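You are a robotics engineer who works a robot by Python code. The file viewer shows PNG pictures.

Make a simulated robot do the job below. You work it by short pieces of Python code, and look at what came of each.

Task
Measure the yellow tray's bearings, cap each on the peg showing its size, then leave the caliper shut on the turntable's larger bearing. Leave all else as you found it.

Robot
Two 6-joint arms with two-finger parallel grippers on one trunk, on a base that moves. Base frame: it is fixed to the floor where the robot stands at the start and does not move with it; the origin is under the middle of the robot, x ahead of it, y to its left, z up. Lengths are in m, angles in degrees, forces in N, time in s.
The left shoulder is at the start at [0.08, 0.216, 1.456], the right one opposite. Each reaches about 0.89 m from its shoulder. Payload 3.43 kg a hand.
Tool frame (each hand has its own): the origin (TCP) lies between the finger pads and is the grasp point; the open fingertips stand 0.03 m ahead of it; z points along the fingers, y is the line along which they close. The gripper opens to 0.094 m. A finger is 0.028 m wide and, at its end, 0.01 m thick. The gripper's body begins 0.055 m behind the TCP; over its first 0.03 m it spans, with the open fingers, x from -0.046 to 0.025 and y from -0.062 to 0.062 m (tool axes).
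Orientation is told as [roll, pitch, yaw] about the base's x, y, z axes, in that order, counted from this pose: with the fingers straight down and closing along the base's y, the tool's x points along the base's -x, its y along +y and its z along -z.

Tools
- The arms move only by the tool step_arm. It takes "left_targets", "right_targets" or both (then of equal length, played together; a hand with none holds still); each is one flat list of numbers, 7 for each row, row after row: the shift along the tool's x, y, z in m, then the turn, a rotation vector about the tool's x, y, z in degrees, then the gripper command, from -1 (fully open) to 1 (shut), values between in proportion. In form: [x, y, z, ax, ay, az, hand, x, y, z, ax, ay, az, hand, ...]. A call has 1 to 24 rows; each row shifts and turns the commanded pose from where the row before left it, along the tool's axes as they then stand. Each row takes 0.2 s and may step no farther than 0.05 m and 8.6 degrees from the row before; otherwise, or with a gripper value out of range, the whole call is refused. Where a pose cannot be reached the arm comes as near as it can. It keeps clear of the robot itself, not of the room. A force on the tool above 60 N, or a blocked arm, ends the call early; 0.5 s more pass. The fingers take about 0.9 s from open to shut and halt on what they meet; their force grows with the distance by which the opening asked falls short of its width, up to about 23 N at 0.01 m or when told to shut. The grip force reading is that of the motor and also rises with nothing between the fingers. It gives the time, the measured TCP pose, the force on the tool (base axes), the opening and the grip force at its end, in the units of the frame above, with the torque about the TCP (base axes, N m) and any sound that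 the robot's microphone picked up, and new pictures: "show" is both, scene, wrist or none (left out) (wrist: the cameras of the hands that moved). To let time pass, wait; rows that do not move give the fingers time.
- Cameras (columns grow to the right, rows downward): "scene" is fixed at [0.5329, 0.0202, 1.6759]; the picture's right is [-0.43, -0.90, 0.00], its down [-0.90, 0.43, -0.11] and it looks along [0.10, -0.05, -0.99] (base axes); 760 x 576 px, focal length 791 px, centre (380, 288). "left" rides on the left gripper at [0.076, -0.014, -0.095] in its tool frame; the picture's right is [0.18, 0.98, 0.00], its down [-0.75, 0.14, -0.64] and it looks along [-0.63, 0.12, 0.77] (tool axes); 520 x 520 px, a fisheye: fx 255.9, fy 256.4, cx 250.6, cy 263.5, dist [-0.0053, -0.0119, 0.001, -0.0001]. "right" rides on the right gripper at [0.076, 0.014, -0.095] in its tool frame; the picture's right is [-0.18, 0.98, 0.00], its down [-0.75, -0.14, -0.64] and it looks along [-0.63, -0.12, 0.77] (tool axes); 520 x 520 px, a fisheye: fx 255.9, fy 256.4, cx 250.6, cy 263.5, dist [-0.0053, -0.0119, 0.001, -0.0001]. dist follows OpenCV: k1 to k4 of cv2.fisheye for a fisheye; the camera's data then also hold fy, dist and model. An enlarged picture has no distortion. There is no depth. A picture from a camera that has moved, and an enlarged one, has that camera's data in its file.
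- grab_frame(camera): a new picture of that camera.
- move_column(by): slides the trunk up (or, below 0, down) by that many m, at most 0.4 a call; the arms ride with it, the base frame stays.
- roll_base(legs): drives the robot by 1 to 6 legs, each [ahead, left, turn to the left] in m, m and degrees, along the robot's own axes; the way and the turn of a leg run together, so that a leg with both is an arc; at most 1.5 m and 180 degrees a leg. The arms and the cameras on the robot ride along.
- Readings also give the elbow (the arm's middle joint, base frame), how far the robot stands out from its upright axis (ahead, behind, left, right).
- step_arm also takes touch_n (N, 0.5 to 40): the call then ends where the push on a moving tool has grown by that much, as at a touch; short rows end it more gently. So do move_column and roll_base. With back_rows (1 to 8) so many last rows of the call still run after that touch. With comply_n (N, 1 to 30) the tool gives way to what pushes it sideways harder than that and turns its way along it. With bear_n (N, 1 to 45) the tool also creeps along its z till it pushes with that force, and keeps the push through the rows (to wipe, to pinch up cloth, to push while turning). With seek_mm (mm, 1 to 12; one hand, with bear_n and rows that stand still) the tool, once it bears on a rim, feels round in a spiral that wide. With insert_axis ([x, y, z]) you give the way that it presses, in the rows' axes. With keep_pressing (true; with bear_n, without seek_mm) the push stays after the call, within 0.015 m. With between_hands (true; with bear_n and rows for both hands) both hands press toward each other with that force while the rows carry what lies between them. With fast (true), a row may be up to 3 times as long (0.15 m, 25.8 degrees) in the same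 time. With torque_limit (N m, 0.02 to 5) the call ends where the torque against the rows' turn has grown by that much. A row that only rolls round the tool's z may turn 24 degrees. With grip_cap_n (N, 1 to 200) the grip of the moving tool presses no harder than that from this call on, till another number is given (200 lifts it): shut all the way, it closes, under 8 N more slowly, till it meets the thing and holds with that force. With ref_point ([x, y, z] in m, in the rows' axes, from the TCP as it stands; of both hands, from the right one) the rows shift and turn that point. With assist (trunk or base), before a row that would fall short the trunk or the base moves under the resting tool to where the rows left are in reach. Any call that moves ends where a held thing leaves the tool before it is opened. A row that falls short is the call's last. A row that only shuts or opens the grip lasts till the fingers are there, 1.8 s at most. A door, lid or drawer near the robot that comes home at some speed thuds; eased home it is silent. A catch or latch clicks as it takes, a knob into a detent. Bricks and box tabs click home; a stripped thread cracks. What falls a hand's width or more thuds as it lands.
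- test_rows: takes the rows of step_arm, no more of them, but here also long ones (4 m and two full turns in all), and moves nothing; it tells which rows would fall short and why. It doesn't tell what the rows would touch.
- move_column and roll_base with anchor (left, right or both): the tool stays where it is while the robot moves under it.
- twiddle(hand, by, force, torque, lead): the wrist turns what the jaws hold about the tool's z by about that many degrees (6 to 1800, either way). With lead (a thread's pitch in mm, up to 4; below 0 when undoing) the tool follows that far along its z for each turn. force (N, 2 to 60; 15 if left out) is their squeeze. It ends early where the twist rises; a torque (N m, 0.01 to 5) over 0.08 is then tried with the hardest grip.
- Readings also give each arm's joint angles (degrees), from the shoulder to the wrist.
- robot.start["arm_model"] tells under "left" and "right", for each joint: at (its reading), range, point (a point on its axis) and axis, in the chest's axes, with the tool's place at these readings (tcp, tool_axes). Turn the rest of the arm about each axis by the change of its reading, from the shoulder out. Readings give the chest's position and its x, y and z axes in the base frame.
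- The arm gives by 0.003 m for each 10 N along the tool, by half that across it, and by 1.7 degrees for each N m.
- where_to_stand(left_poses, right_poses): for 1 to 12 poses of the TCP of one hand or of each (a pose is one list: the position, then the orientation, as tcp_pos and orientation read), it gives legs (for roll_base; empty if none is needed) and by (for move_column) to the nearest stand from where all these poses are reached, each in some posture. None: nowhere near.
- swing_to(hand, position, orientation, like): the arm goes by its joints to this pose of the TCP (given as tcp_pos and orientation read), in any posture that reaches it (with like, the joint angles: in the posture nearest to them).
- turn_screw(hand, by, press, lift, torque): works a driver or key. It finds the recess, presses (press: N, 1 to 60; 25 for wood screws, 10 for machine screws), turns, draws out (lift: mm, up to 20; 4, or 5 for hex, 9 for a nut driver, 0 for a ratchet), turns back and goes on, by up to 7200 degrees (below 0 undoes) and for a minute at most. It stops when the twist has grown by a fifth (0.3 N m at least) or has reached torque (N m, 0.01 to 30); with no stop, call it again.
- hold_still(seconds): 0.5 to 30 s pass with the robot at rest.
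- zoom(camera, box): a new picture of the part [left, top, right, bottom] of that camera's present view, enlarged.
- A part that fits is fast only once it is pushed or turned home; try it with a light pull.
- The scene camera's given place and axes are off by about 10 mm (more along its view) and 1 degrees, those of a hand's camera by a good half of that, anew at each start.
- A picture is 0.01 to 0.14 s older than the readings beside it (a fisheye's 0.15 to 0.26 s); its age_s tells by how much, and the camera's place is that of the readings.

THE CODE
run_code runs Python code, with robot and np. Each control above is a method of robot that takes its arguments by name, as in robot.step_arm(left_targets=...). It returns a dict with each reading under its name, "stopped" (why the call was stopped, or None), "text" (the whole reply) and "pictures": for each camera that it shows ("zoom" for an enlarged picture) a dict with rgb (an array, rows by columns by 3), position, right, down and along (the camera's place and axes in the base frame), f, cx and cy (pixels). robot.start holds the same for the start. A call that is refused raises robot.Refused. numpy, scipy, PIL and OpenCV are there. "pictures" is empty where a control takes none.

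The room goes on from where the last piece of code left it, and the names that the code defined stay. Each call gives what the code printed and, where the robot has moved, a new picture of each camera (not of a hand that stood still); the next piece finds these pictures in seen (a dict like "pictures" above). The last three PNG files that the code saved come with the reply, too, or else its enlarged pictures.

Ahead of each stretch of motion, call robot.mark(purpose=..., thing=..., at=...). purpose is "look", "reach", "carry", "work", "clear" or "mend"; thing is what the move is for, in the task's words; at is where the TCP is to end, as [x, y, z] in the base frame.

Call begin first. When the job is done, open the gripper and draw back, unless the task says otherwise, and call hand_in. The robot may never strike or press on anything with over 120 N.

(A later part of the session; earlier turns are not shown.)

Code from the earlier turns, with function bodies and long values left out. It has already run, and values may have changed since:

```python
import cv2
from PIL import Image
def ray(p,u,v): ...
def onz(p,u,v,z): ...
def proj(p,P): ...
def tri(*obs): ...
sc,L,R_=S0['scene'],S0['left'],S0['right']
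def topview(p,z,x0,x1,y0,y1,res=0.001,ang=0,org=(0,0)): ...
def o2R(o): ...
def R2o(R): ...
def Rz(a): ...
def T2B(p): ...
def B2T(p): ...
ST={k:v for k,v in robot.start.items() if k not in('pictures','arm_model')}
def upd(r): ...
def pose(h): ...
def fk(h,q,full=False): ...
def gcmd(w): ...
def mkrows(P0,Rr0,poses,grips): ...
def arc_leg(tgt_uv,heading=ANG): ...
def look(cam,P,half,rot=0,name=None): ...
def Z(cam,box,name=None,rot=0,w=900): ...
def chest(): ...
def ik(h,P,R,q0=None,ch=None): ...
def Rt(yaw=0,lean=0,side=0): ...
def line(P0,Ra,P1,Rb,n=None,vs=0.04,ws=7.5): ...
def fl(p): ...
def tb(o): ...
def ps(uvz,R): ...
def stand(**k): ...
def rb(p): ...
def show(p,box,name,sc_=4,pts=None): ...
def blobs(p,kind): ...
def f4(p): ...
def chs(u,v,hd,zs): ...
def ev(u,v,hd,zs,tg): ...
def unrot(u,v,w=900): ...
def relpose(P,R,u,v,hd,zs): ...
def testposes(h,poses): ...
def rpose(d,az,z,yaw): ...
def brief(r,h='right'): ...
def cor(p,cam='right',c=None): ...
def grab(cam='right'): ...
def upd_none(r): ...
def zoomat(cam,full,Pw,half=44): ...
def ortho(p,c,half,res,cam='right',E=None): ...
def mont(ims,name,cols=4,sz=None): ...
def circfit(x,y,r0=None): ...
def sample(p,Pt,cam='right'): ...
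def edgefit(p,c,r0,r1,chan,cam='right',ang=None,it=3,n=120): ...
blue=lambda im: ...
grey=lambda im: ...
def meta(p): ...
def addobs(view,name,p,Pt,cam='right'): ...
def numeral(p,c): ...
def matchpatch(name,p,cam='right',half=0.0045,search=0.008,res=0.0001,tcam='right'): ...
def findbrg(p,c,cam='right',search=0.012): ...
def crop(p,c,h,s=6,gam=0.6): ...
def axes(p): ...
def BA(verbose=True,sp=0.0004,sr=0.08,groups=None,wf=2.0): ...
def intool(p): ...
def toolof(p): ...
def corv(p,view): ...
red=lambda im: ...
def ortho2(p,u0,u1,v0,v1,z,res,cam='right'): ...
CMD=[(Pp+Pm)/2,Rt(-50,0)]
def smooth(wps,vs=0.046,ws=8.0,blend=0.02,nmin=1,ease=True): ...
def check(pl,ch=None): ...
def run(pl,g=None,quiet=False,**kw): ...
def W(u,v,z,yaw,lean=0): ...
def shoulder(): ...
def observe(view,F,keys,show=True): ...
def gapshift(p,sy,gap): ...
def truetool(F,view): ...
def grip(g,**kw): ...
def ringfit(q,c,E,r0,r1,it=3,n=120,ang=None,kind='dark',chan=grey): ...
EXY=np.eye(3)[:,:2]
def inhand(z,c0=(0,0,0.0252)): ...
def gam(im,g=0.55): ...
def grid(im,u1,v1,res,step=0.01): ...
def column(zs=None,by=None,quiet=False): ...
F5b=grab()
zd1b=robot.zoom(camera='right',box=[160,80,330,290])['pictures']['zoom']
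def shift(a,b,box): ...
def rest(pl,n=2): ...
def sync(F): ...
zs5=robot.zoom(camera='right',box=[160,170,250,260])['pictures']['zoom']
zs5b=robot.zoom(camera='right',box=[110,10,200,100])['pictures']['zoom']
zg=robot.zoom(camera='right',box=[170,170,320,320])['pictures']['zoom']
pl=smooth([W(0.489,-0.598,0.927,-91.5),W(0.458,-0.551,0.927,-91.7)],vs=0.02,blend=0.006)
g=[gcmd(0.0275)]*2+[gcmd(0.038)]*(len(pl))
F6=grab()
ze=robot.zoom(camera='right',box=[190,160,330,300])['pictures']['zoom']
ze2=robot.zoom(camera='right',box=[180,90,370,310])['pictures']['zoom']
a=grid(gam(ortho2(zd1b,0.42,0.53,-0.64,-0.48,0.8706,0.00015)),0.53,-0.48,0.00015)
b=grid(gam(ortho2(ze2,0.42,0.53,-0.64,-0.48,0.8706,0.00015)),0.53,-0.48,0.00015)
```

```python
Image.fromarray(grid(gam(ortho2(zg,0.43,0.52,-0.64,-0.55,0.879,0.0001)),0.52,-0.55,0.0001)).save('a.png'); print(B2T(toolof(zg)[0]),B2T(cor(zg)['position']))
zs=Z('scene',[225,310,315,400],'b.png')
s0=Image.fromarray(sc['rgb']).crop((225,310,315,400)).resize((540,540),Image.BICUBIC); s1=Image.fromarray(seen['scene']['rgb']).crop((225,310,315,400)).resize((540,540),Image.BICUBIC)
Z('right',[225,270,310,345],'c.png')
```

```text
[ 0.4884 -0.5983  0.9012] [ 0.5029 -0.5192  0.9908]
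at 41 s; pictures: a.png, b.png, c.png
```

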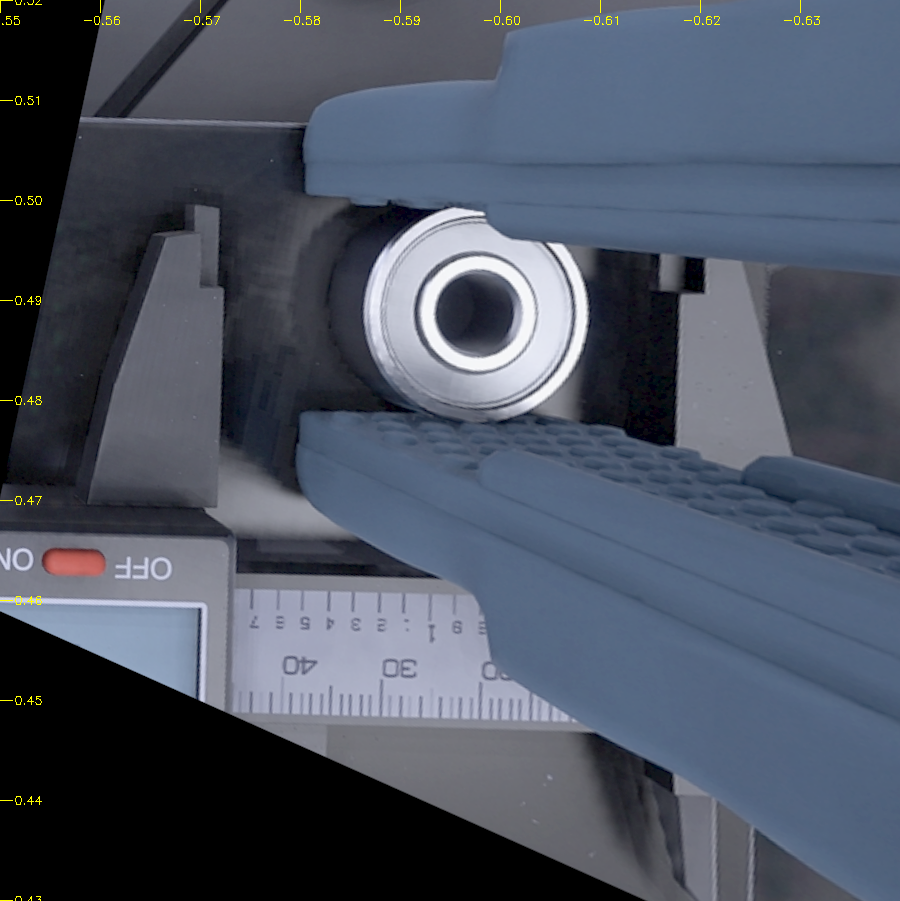

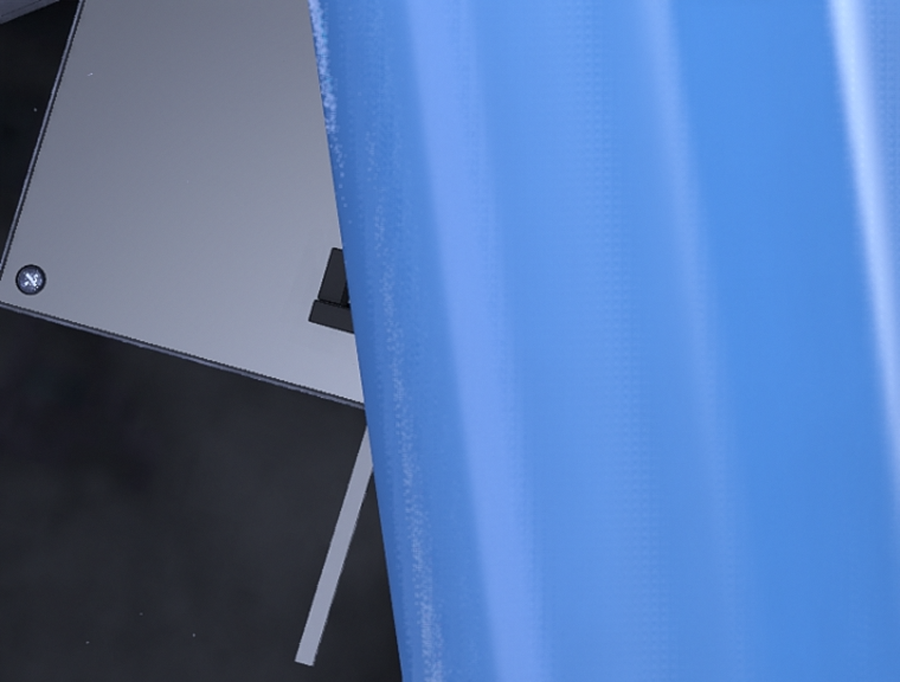

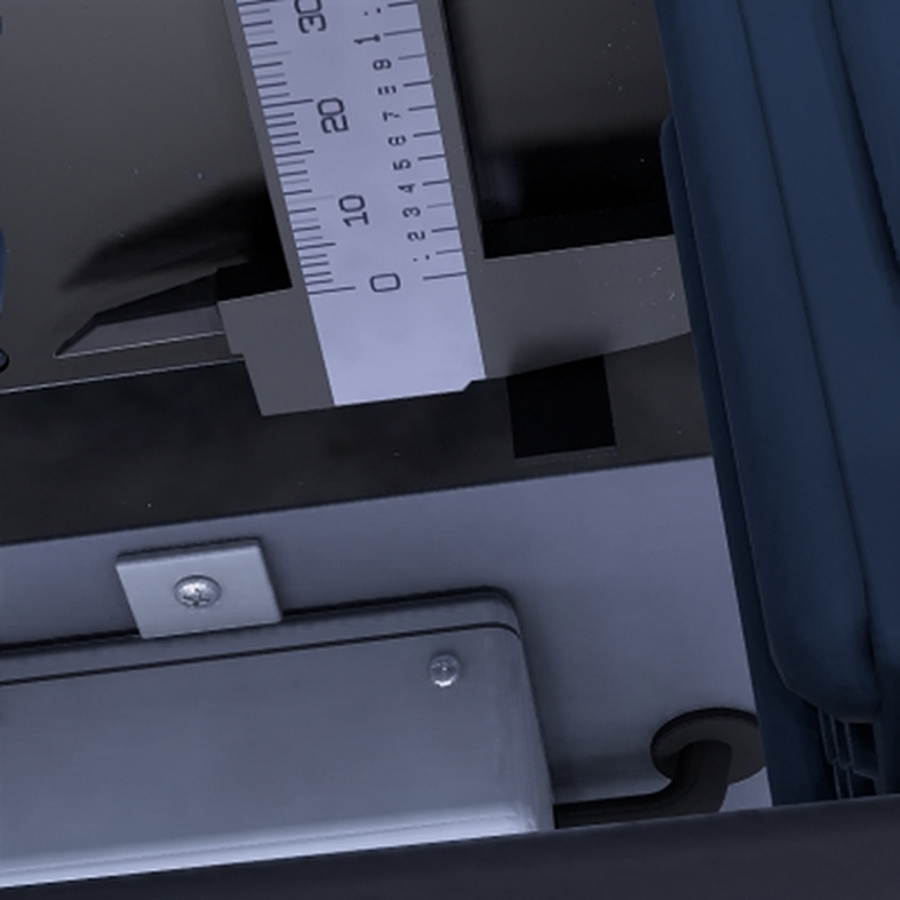

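```python
sync(F6)
pl=smooth([W(0.4541,-0.549,0.9115,-92.2)],vs=0.008,ease=False)
r=run(pl)
r=grip(1)
robot.mark(purpose='work',thing='caliper: shut on the bearing',at=fl(T2B([0.4532,-0.573,0.9115])))
BD=np.array([np.cos(np.radians(-92.1)),np.sin(np.radians(-92.1)),0])
p0=B2T(CMD[0]); p1=p0+BD*0.027
pl=smooth([(T2B(p1),CMD[1])],vs=0.0045,ease=False)
r=run(pl,touch_n=7)
def display(name='a.png'):
    z=robot.zoom(camera='right',box=[195,165,305,275])['pictures']['zoom']
    Image.fromarray(cv2.resize(np.rot90(z['rgb'],-1).copy(),(700,700),interpolation=cv2.INTER_CUBIC)).save(name); return z
zd=display()
Z('right',[215,220,345,330],'b.png')
```

```text
t 41.5 uvz [ 0.4538 -0.5502  0.9101] rpy [  0.3   0.1 -92.2] F [-0.5 -0.3 -0.1] gap 0.0379 gf 0.0 zs 1.438 q [101.6, -10.1, 0.0, 114.1, 0.3, -104.0, 22.6] | None []
   meas-cmd mm [-0.3 -1.2 -1.4]
t 42.3 uvz [ 0.4538 -0.5501  0.9097] rpy [  0.3   0.1 -92.2] F [ 0.4 -0.3  0.7] gap 0.026 gf 22.7 zs 1.438 q [101.5, -10.1, 0.0, 114.0, 0.3, -104.0, 22.6] | None []
t 44.5 uvz [ 0.4557 -0.5726  0.9108] rpy [  0.1   0.4 -91.9] F [ 0.2  0.3 -0.4] gap 0.026 gf 23.2 zs 1.438 q [103.0, -6.4, 0.0, 110.6, 0.4, -104.4, 20.9] | stopped in row 7 (right hand): the force on the tool changed by as much as was asked; the commanded pose now lies on the row's line, as far along as the tool got ["stopped in row 7 (right hand): the force on the tool changed by as much as was asked; the commanded pose now lies on the row's line, as far along as the tool got"]
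   meas-cmd mm [0. 0. 0.]
at 44 s; pictures: scene, right, a.png, b.png
```

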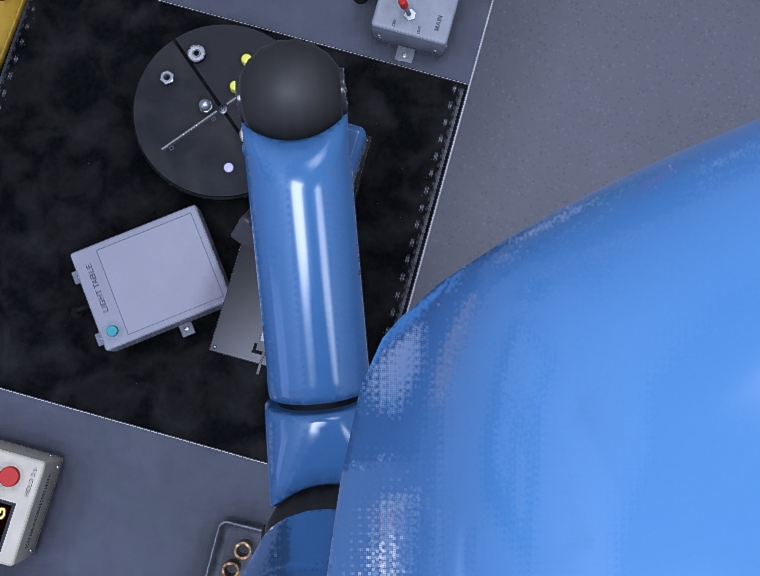

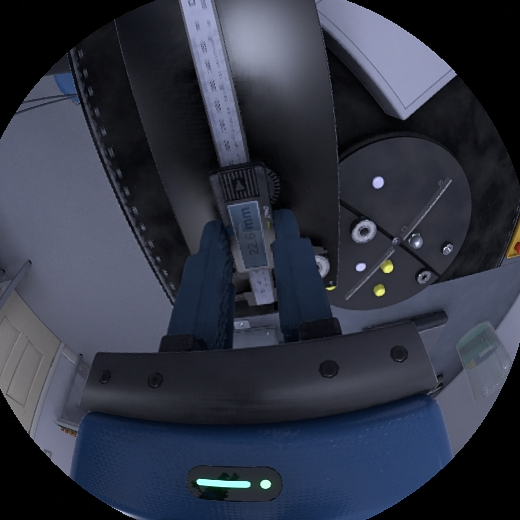

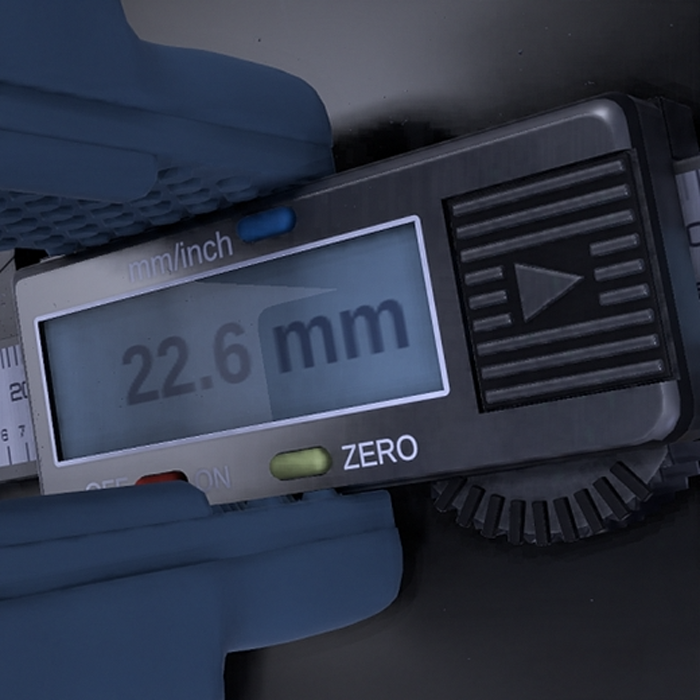

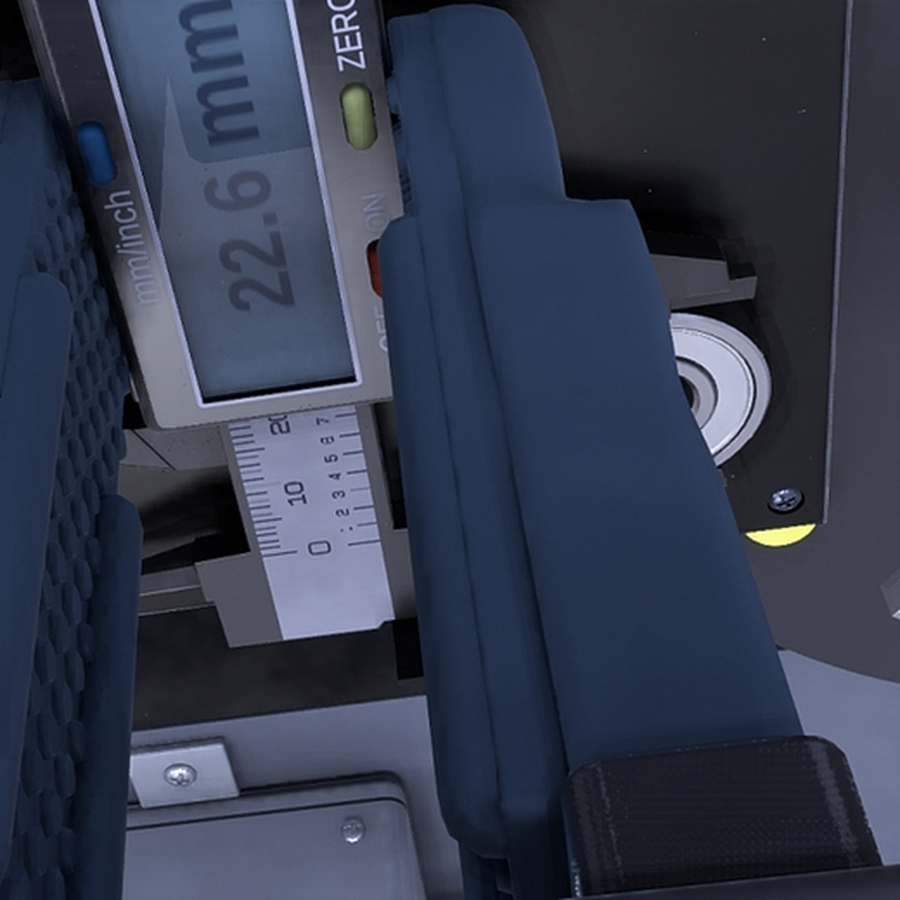

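```python
p1=B2T(CMD[0])+BD*0.001
r=run(rest([(T2B(p1),CMD[1])],3))
zd=display()
Z('right',[260,220,346,306],'b.png')
```

```text
t 45.3 uvz [ 0.4557 -0.5727  0.9109] rpy [  0.1   0.4 -91.9] F [-0.6  2.1  0.4] gap 0.026 gf 23.5 zs 1.4379 q [103.0, -6.3, 0.0, 110.5, 0.3, -104.5, 20.9] | None []
   meas-cmd mm [0.1 0.9 0.1]
at 45 s; pictures: scene, a.png, b.png
```

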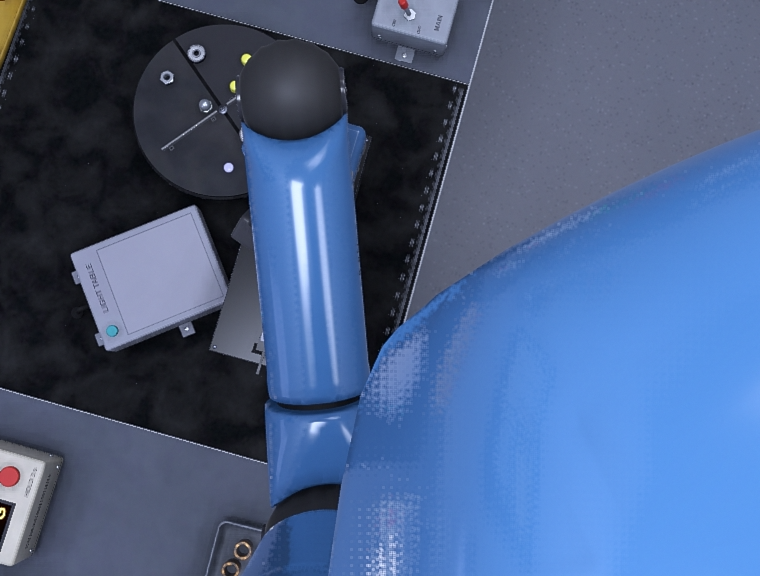

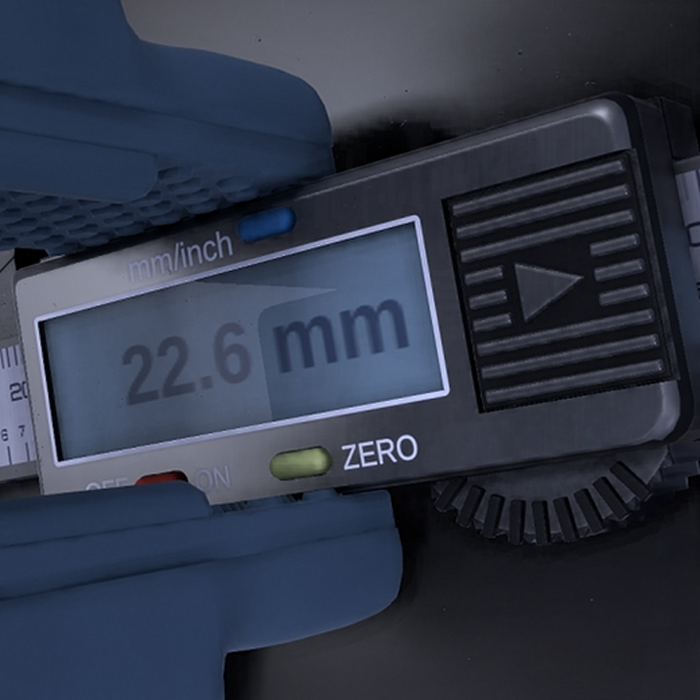

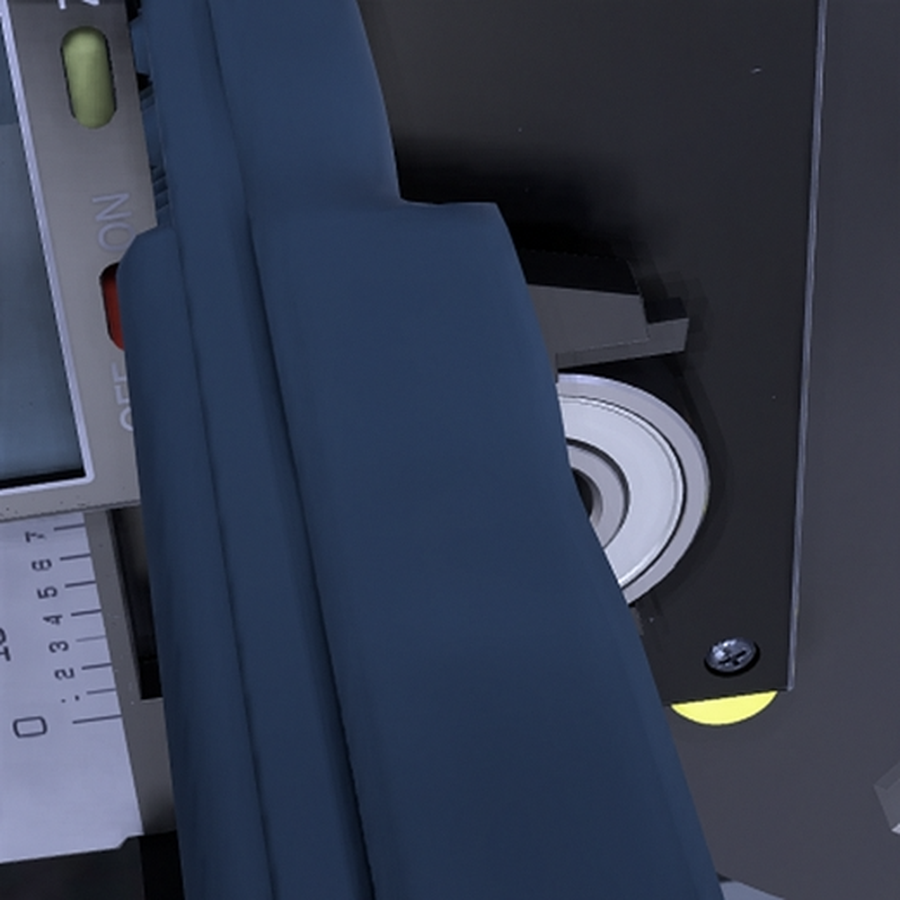

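```python
p1=B2T(CMD[0])+BD*0.0015
r=run(rest([(T2B(p1),CMD[1])],3))
zd=display()
```

```text
t 46.2 uvz [ 0.4556 -0.5728  0.911 ] rpy [  0.2   0.6 -91.8] F [0.2 5.9 0.9] gap 0.026 gf 22.9 zs 1.4379 q [103.1, -6.2, 0.0, 110.3, 0.4, -104.6, 20.7] | None []
   meas-cmd mm [0.  2.3 0.2]
at 46 s; pictures: scene, a.png
```

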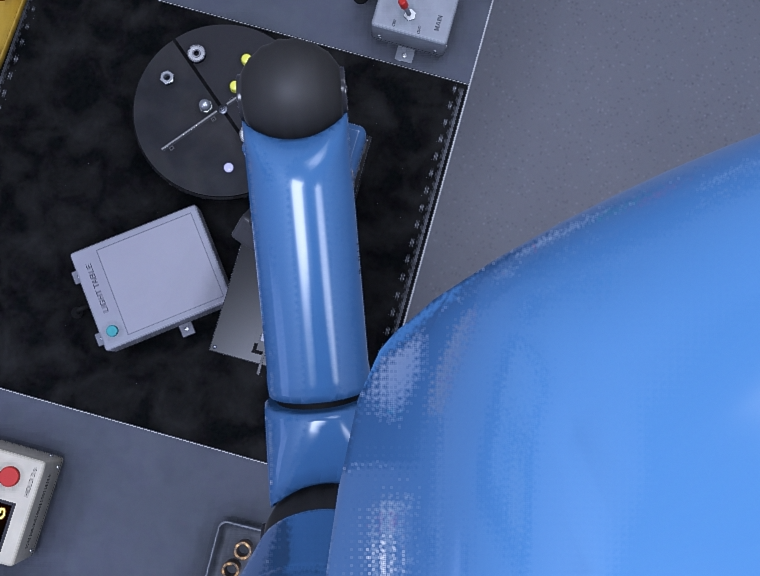

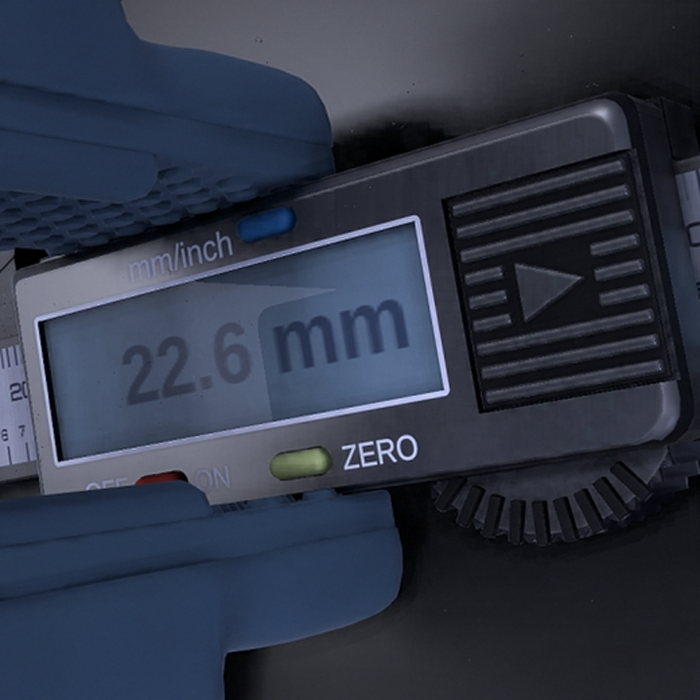

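```python
SIZE={'b7':22.6}
robot.mark(purpose='work',thing='caliper: open the jaws',at=fl(CMD[0]-T2B(BD)*0.02))
p1=B2T(CMD[0])-BD*0.0205
pl=smooth([(T2B(p1),CMD[1])],vs=0.008)
r=run(pl)
r=grip(gcmd(0.033))
robot.mark(purpose='reach',thing='measured bearing',at=fl(T2B([0.489,-0.602,0.902])))
p=B2T(CMD[0])
pl=smooth([W(p[0],p[1],0.926,-92),W(0.489,-0.602,0.926,-92)],vs=0.02,blend=0.005); print(check(pl))
r=run(rest(pl),[gcmd(0.033)]*2+[gcmd(0.0262)]*len(pl))
F7=grab()
zh=robot.zoom(camera='right',box=[180,150,310,280])['pictures']['zoom']
Image.fromarray(grid(gam(ortho2(zh,0.43,0.52,-0.65,-0.55,0.879,0.0001)),0.52,-0.55,0.0001)).save('a.png'); print(B2T(toolof(F7)[0]))
```

```text
t 47.3 uvz [ 0.4544 -0.5552  0.9105] rpy [  0.3   0.2 -91.9] F [ 0.6 -0.2  0.8] gap 0.026 gf 23.3 zs 1.4381 q [101.9, -9.1, 0.0, 113.3, 0.3, -104.3, 22.0] | None []
   meas-cmd mm [-1.9 -0.6 -0.3]
t 48.1 uvz [ 0.4545 -0.5551  0.9101] rpy [  0.3   0.3 -91.9] F [0.3 0.7 0.1] gap 0.0329 gf 0.0 zs 1.4382 q [101.9, -9.1, 0.0, 113.2, 0.3, -104.3, 22.0] | None []
{'n': 5, 'q1': (np.float64(99.0), np.float64(101.0)), 'q2min': np.float64(-9.0), 'q4': (np.float64(107.0), np.float64(115.0)), 'q6min': np.float64(-106.9), 'q7': (np.float64(23.0), np.float64(25.0)), 'err': 0.0}
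t 49.6 uvz [ 0.4866 -0.6033  0.9268] rpy [  0.2   0.3 -91.9] F [ 0.5  1.3 -0.7] gap 0.0264 gf 0.1 zs 1.4382 q [99.5, 0.2, 0.0, 106.5, 0.3, -106.9, 24.3] | None []
   meas-cmd mm [-2.4 -1.3  0.8]
[ 0.4874 -0.6042  0.926 ]
at 50 s; pictures: scene, right, a.png
```

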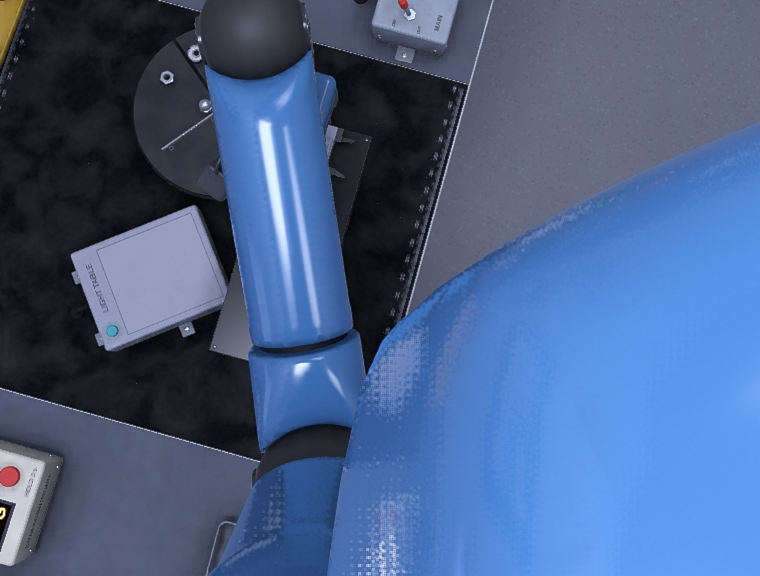

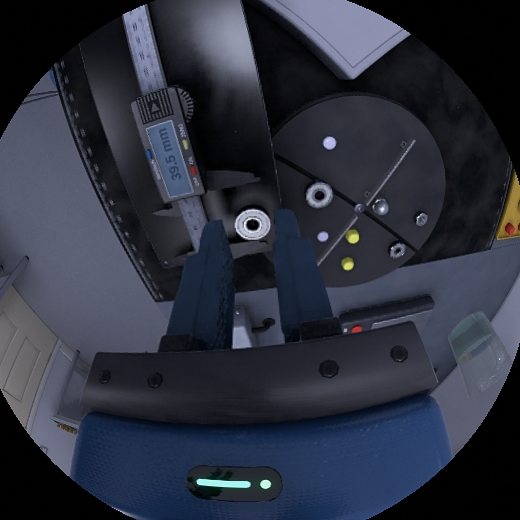

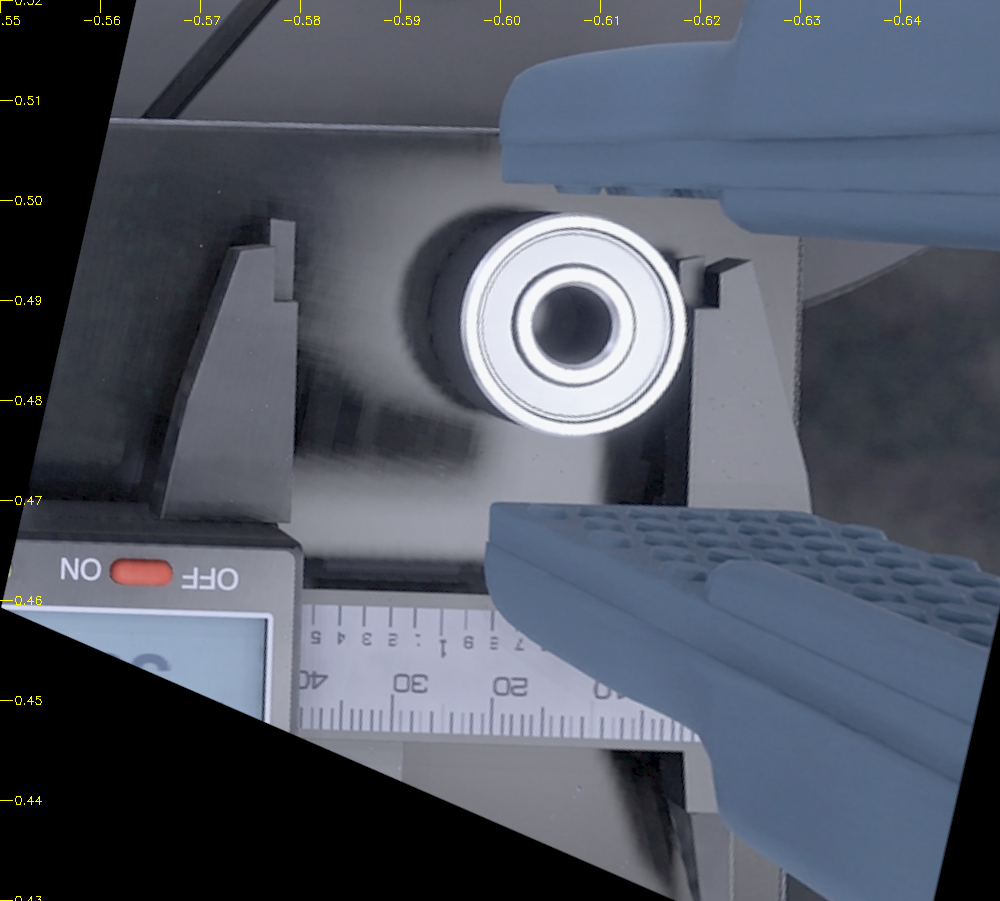

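```python
def findring(q,c,search=0.008,ymax=None):
    c=np.array(c,float); n=int((search+0.0096)/0.0002)
    g=np.arange(-n,n+1)*0.0002; X,Y=np.meshgrid(g,g,indexing='ij')
    uv=(proj(q,c+np.stack([X,Y,0*X],-1))-0.5).astype(np.float32); im=cv2.remap(q['rgb'],uv[...,0],uv[...,1],cv2.INTER_LINEAR).astype(np.float32)[...,2]
    g=np.arange(-48,49)*0.0002; rr=np.hypot(*np.meshgrid(g,g)); t=((rr>0.004)).astype(np.float32); mask=(rr<0.0092).astype(np.float32)
    t=(t-(t*mask).sum()/mask.sum())*mask
    m=cv2.matchTemplate(im,t,cv2.TM_CCORR); i,j=np.unravel_index(m.argmax(),m.shape); k=(m.shape[0]-1)/2
    return c+np.array([(i-k)*0.0002,(j-k)*0.0002,0])
def brg3d(q,c,OD=None,search=0.008):
    """q: corrected camera (world or tool frame, z along bearing axis). returns top-face centre, groove radius, fit error"""
    c=findring(q,c,search)
    c,r1,e1=ringfit(q,c,EXY,0.0050,0.0072)
    rg=(OD/2-1.52)/1000 if OD else 0.0095
    w=0.0006 if OD else 0.001
    c,r2,e2=ringfit(q,c,EXY,rg-w,rg+w)
    if OD: c=q['position']+(c-q['position'])*rg/r2
    return c,r2,e2
c,r2,e2=brg3d(cor(zh),T2B([0.4874,-0.608,0.8776]),22.6); print(B2T(c),r2,e2)
sync(F7)
pl=smooth([W(0.488,-0.6035,0.914,-92),W(0.488,-0.6035,0.9022,-92)],vs=0.012,ease=False,blend=0.002)
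r=run(pl,touch_n=4)
if not r['stopped']:
    r=grip(1)
    zi=robot.zoom(camera='right',box=[208,203,296,291])['pictures']['zoom']
    print(brg3d(cor(intool(zi)),[-0.005,0,0.0245],22.6))
    Image.fromarray(gam(cv2.resize(zi['rgb'],(800,800),interpolation=cv2.INTER_CUBIC))).save('a.png')
```

```text
[ 0.4874 -0.6082  0.8778] 0.009795061397229908 1.3716588012004094e-05
t 51.2 uvz [ 0.4887 -0.6018  0.9097] rpy [  0.2   0.3 -91.9] F [0.2 0.3 0.3] gap 0.0263 gf 0.1 zs 1.4386 q [99.1, -0.2, 0.0, 103.8, 0.2, -103.8, 24.7] | stopped in row 2 (right hand): the force on the tool changed by as much as was asked; the commanded pose now lies on the row's line, as far along as the tool got ["stopped in row 2 (right hand): the force on the tool changed by as much as was asked; the commanded pose now lies on the row's line, as far along as the tool got"]
   meas-cmd mm [0. 0. 0.]
at 51 s; pictures: scene, right
```

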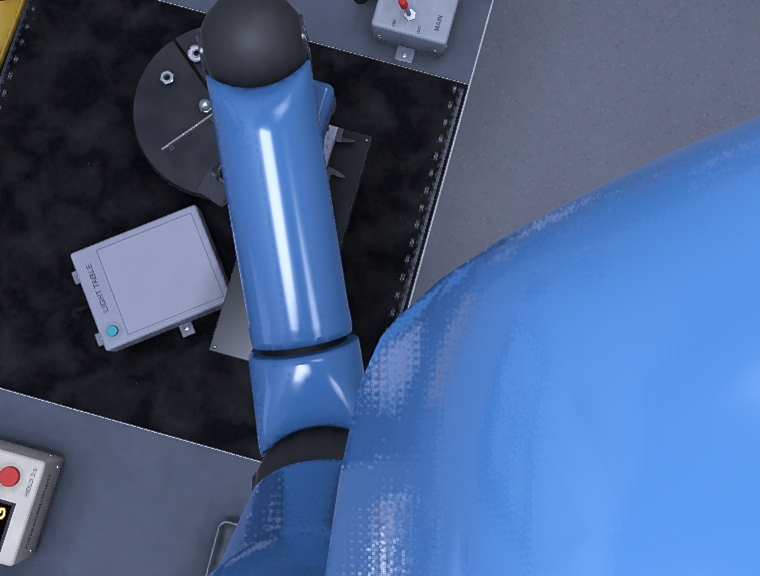

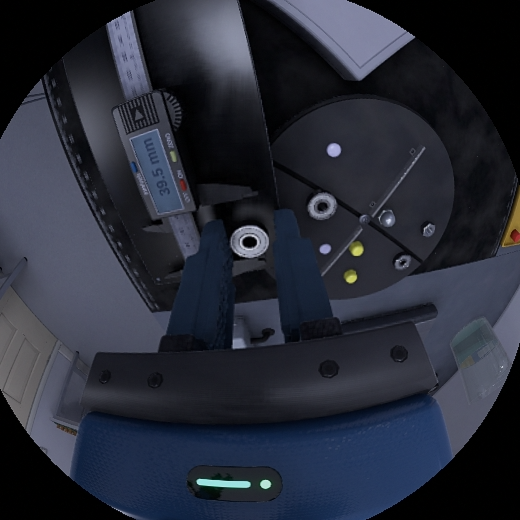

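```python
F8=grab()
zh2=robot.zoom(camera='right',box=[170,165,320,315])['pictures']['zoom']
im=grid(gam(ortho2(zh2,0.43,0.52,-0.65,-0.55,0.879,0.0001)),0.52,-0.55,0.0001)
Pt_,Rt_=toolof(F8); print(B2T(Pt_))
for sy in(1,-1):
    pts=[B2T(Pt_+Rt_@np.array([x_,sy*y_,0.03])) for x_,y_ in [(0.014,0.01315),(-0.014,0.01315),(-0.014,0.02315),(0.014,0.02315)]]
    cv2.polylines(im,[np.array([[(-0.55-p[1])/0.0001,(0.52-p[0])/0.0001] for p in pts]).astype(np.int32)],True,(255,0,0),1)
Image.fromarray(im).save('a.png')
Image.fromarray(gam(cv2.resize(zh2['rgb'],(1000,1000),interpolation=cv2.INTER_CUBIC))).save('b.png')
print(ST['right_torque'],ST['right_wrist_force'])
```

```text
[ 0.4899 -0.6032  0.9088]
[0.0, -0.01, -0.01] [-0.1, 0.4, 0.3]
at 51 s; pictures: a.png, b.png
```

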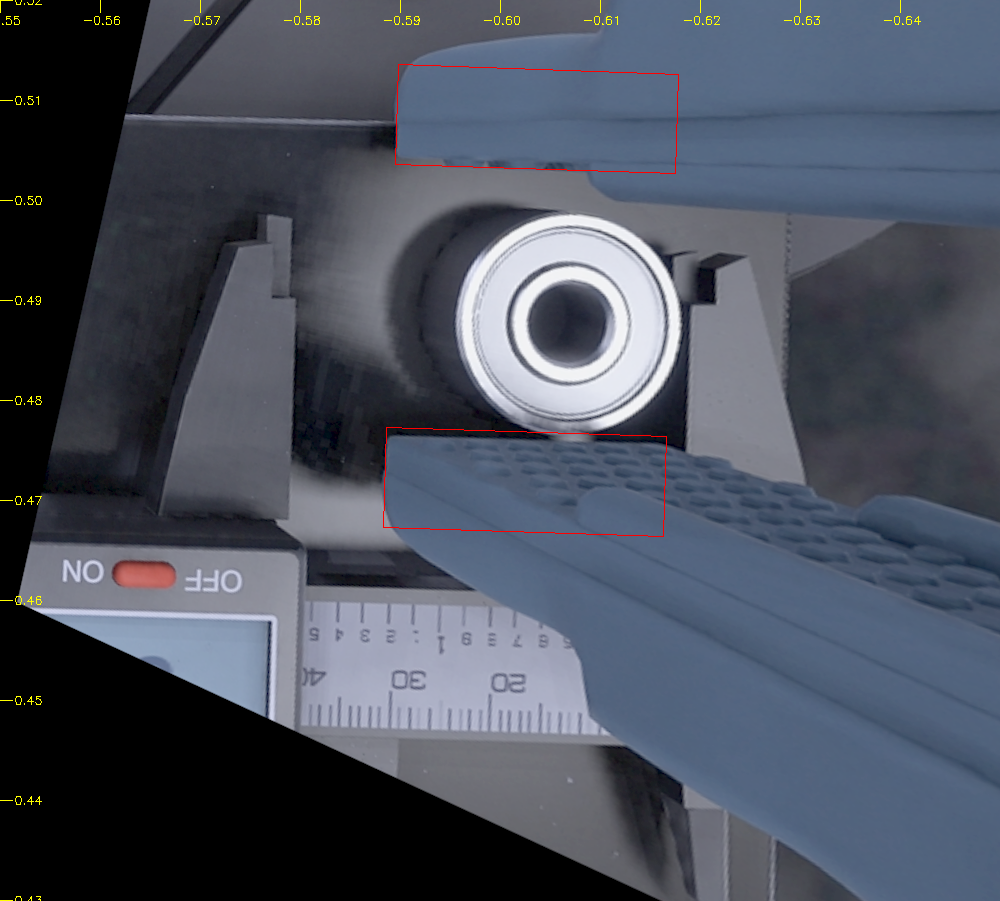

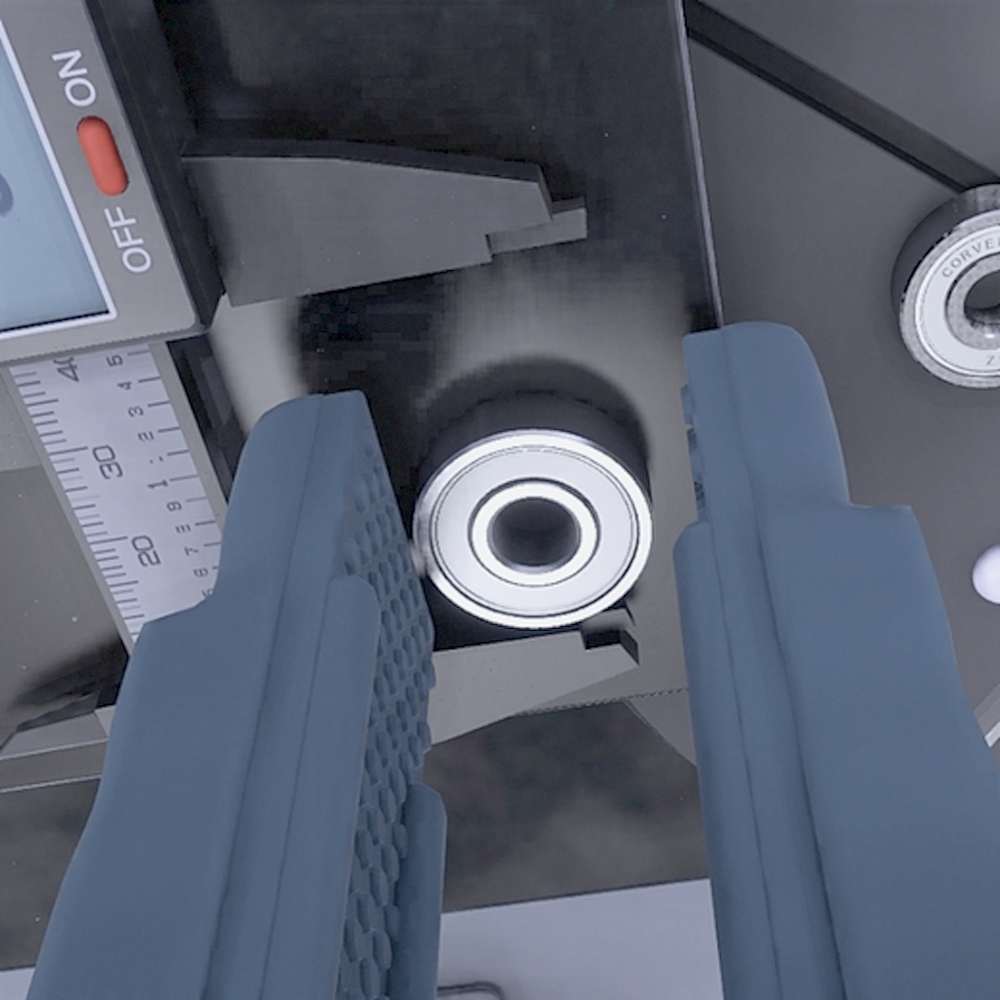

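```python
zi=robot.zoom(camera='right',box=[208,198,296,286])['pictures']['zoom']
print(brg3d(cor(intool(zi)),[-0.004,-0.002,0.031],22.6))
print(brg3d(cor(intool(zh)),[-0.004,0,0.048],22.6))
print(brg3d(cor(intool(zg)),[0,0,0.024],22.6))
```

```text
(array([-0.0048, -0.0023,  0.031 ]), np.float64(0.009778066586664465), np.float64(1.7517488287223902e-05))
(array([-0.004, -0.   ,  0.048]), np.float64(0.00978253271019701), np.float64(1.8371317443785333e-05))
(array([-0.0006, -0.    ,  0.0239]), np.float64(0.009788741667733145), np.float64(1.1762360198293298e-05))
at 51 s; pictures: 199_zoom.png
```

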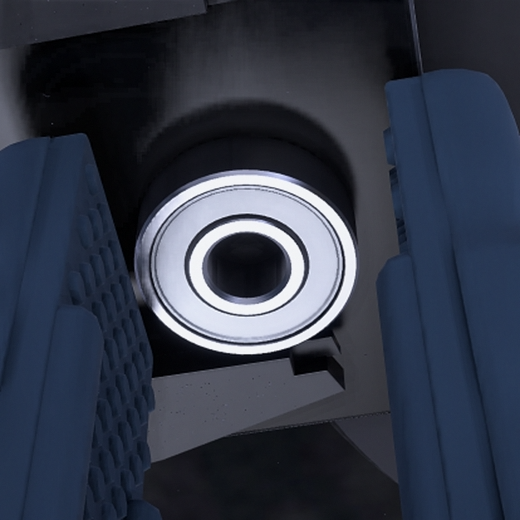

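```python
def nudge(d_tool,n=1,restn=2,**kw):
    """shift along tool axes"""
    P1=CMD[0]+CMD[1]@np.asarray(d_tool,float)
    pl=[(CMD[0]+(P1-CMD[0])*(i+1)/n,CMD[1]) for i in range(n)]
    return run(rest(pl,restn),**kw)
def look_brg(c0,OD=None,box=(205,190,300,285),search=0.006):
    z=robot.zoom(camera='right',box=list(box))['pictures']['zoom']
    c,r2,e2=brg3d(cor(intool(z)),c0,OD,search); print('bearing in tool mm',(c*1000).round(2),'groove',round(r2*1000,3),'err',round(e2*1000,3)); return c,z
robot.mark(purpose='mend',thing='measured bearing',at=fl(T2B([0.488,-0.603,0.903])))
r=nudge([0,-0.002,-0.001])
c,z=look_brg([-0.0048,0,0.032],22.6)
```

```text
t 51.9 uvz [ 0.4866 -0.6024  0.9107] rpy [  0.3   0.3 -91.9] F [-0.2 -0.3  0.8] gap 0.0264 gf 0.0 zs 1.4375 q [99.6, -0.4, 0.0, 104.2, 0.3, -104.0, 24.3] | None []
   meas-cmd mm [-0.  -0.6  0. ]
bearing in tool mm [-5.38  0.36 31.67] groove 9.806 err 0.013
at 52 s; pictures: scene, 201_zoom.png
```

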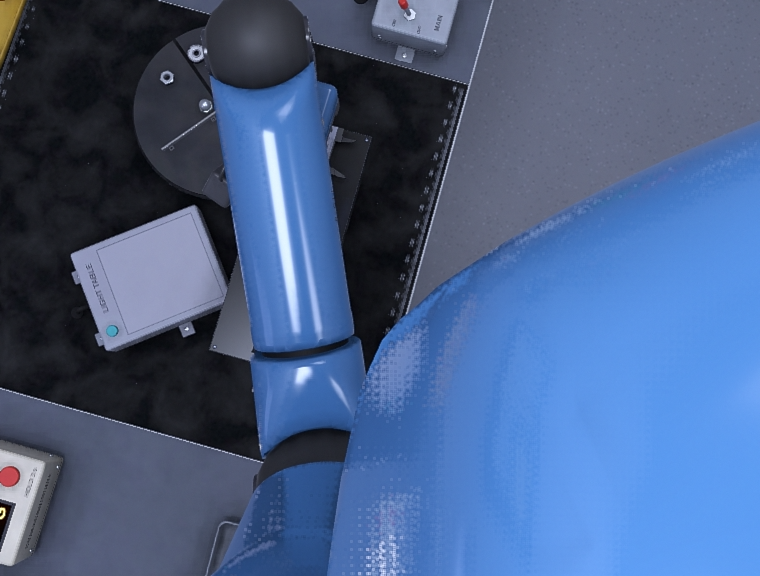

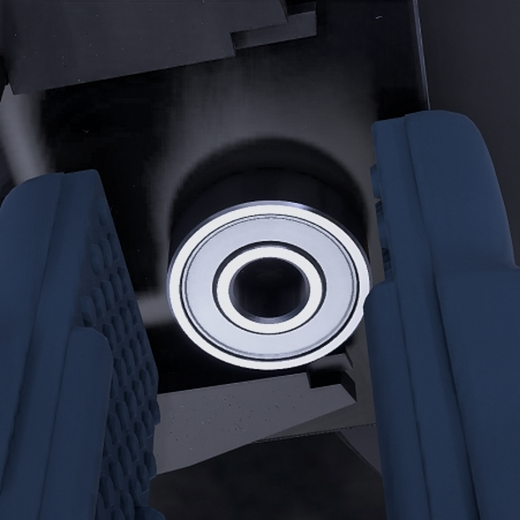

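```python
robot.mark(purpose='reach',thing='measured bearing',at=fl(T2B([0.488,-0.603,0.903])))
r=nudge([0,0.0003,0.0068],n=2,restn=0,touch_n=4)
if not r['stopped']:
    c,z=look_brg([-0.0054,0,0.025],22.6)
    r=grip(1)
    c,z=look_brg([-0.0054,0,0.025],22.6)
    Image.fromarray(gam(cv2.resize(z['rgb'],(800,800),interpolation=cv2.INTER_CUBIC))).save('a.png')
```

```text
t 52.7 uvz [ 0.4859 -0.6022  0.9029] rpy [  0.1   0.4 -91.8] F [ 0.2  0.3 -0.1] gap 0.0264 gf 0.2 zs 1.4375 q [99.7, -0.5, 0.0, 103.1, 0.3, -102.9, 24.2] | None []
   meas-cmd mm [-1.  -0.4 -1. ]
bearing in tool mm [-4.75  0.92 27.29] groove 9.588 err 0.012
t 53.6 uvz [ 0.4861 -0.6026  0.9033] rpy [  0.1   0.4 -91.8] F [-0.1 -0.2 -0.2] gap 0.0217 gf 22.6 zs 1.4375 q [99.7, -0.4, 0.0, 103.1, 0.3, -102.9, 24.2] | None []
bearing in tool mm [-3.85 -0.02 25.17] groove 9.766 err 0.015
at 54 s; pictures: scene, right, a.png
```

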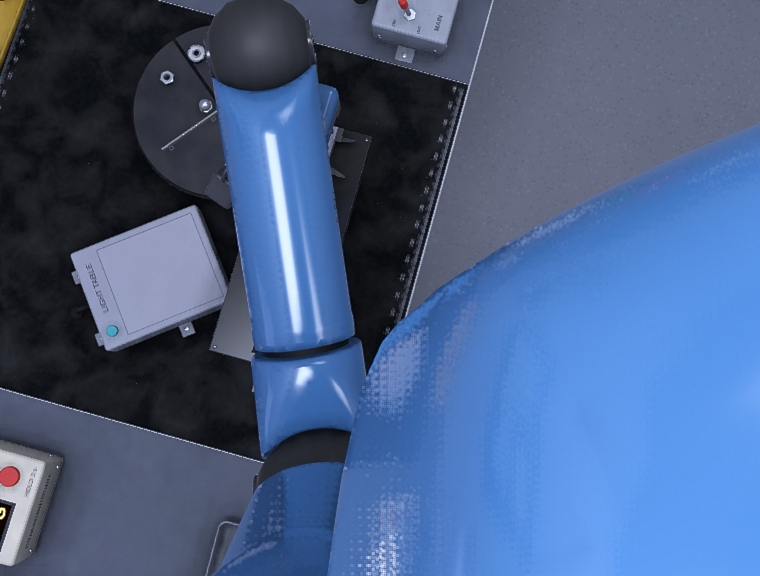

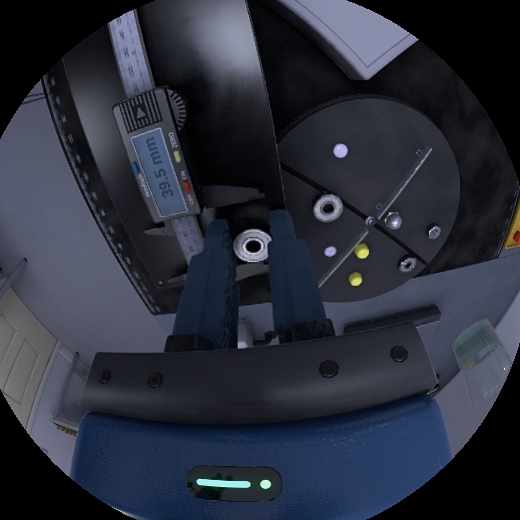

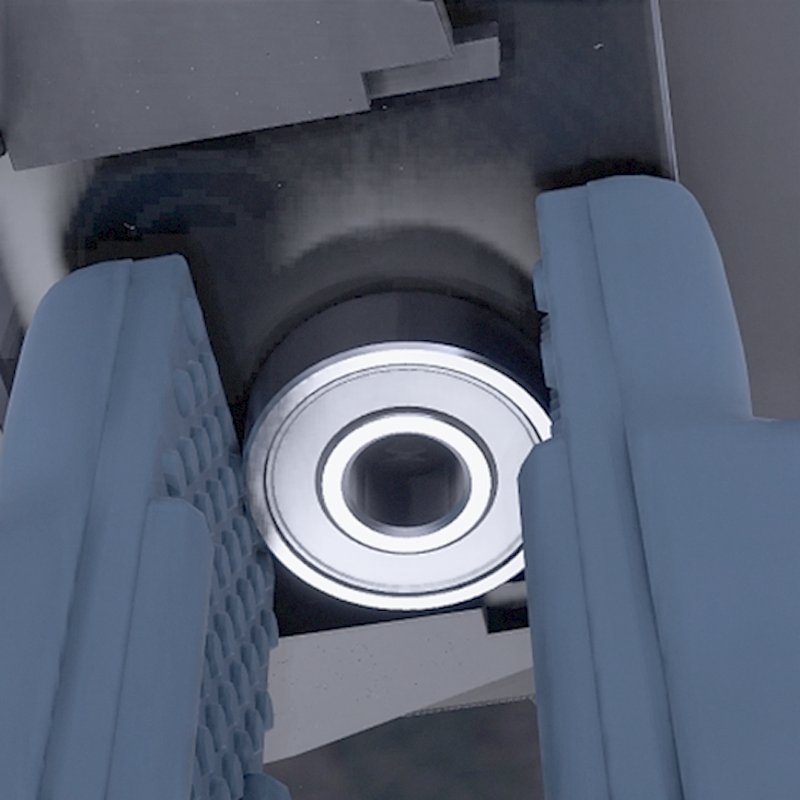

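```python
SH=shoulder(); print(SH)
def pol(d,az,z,yaw,lean=0): return W(SH[0]+d*np.cos(np.radians(az)),SH[1]+d*np.sin(np.radians(az)),z,yaw,lean)
def topol(p): return np.hypot(p[0]-SH[0],p[1]-SH[1]),np.degrees(np.arctan2(p[1]-SH[1],p[0]-SH[0]))
def arc(p0,y0,p1,y1,n=6,l0=0,l1=0,zmid=None):
    d0,a0=topol(p0); d1,a1=topol(p1); out=[]
    for t in np.arange(1,n+1)/n:
        z=p0[2]+(p1[2]-p0[2])*t
        if zmid is not None and t<1: z=max(z,zmid)
        out.append(pol(d0+(d1-d0)*t,a0+(a1-a0)*t,z,y0+(y1-y0)*t,l0+(l1-l0)*t))
    return out
p=B2T(CMD[0]); p0=np.array([p[0],p[1],0.93])
pl=smooth([(T2B(p0),CMD[1])]+arc(p0,-92,[0.555,0.0,0.925],50),blend=0.008,ws=8.3); print(check(pl))
print(np.array([B2T(a) for a,_ in pl[:4]]))
```

```text
[ 0.3521 -0.2782  1.4375]
{'n': 19, 'q1': (np.float64(-22.0), np.float64(99.0)), 'q2min': np.float64(-2.0), 'q4': (np.float64(107.0), np.float64(109.0)), 'q6min': np.float64(-107.5), 'q7': (np.float64(4.0), np.float64(25.0)), 'err': 0.0}
[[ 0.4888 -0.6006  0.9287]
 [ 0.5231 -0.5781  0.9297]
 [ 0.5585 -0.5549  0.9294]
 [ 0.5927 -0.5305  0.9291]]
at 54 s; pictures: none, as the robot has not moved
```

```python
def liftthen(dz,wps,**kw):
    """two straight lifting rows, then a rounded path"""
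    keep=list(CMD); up=np.array([0,0,1.])
    a=[(CMD[0]+up*dz*0.4,CMD[1]),(CMD[0]+up*dz,CMD[1])]
    CMD[0]=a[-1][0]; pl=smooth(wps,**kw); CMD[0],CMD[1]=keep
    return a+pl
pl=liftthen(0.024,arc(p0,-92,[0.555,0.0,0.925],50),blend=0.008,ws=8.3); print(check(pl))
robot.mark(purpose='carry',thing='22.6 mm bearing to its peg',at=fl(T2B([0.477,0.075,0.85])))
r=run(rest(pl))
F9=grab()
zp1=robot.zoom(camera='right',box=[290,40,480,300])['pictures']['zoom']
Image.fromarray(grid(ortho2(zp1,0.40,0.54,-0.06,0.36,0.815,0.00035),0.54,0.36,0.00035,0.02)).save('a.png')
```

```text
{'n': 21, 'q1': (np.float64(-22.0), np.float64(99.0)), 'q2min': np.float64(-2.0), 'q4': (np.float64(105.0), np.float64(109.0)), 'q6min': np.float64(-107.3), 'q7': (np.float64(4.0), np.float64(25.0)), 'err': 0.0}
t 58.2 uvz [0.5529 0.0028 0.9256] rpy [ 0.3 -0.3 50.1] F [ 0.5  0.6 -0.4] gap 0.0217 gf 23.2 zs 1.4375 q [-22.3, -1.3, 0.0, 107.9, 0.3, -106.4, 4.2] | None []
   meas-cmd mm [-2.1  2.8  0.6]
at 58 s; pictures: scene, right, a.png
```

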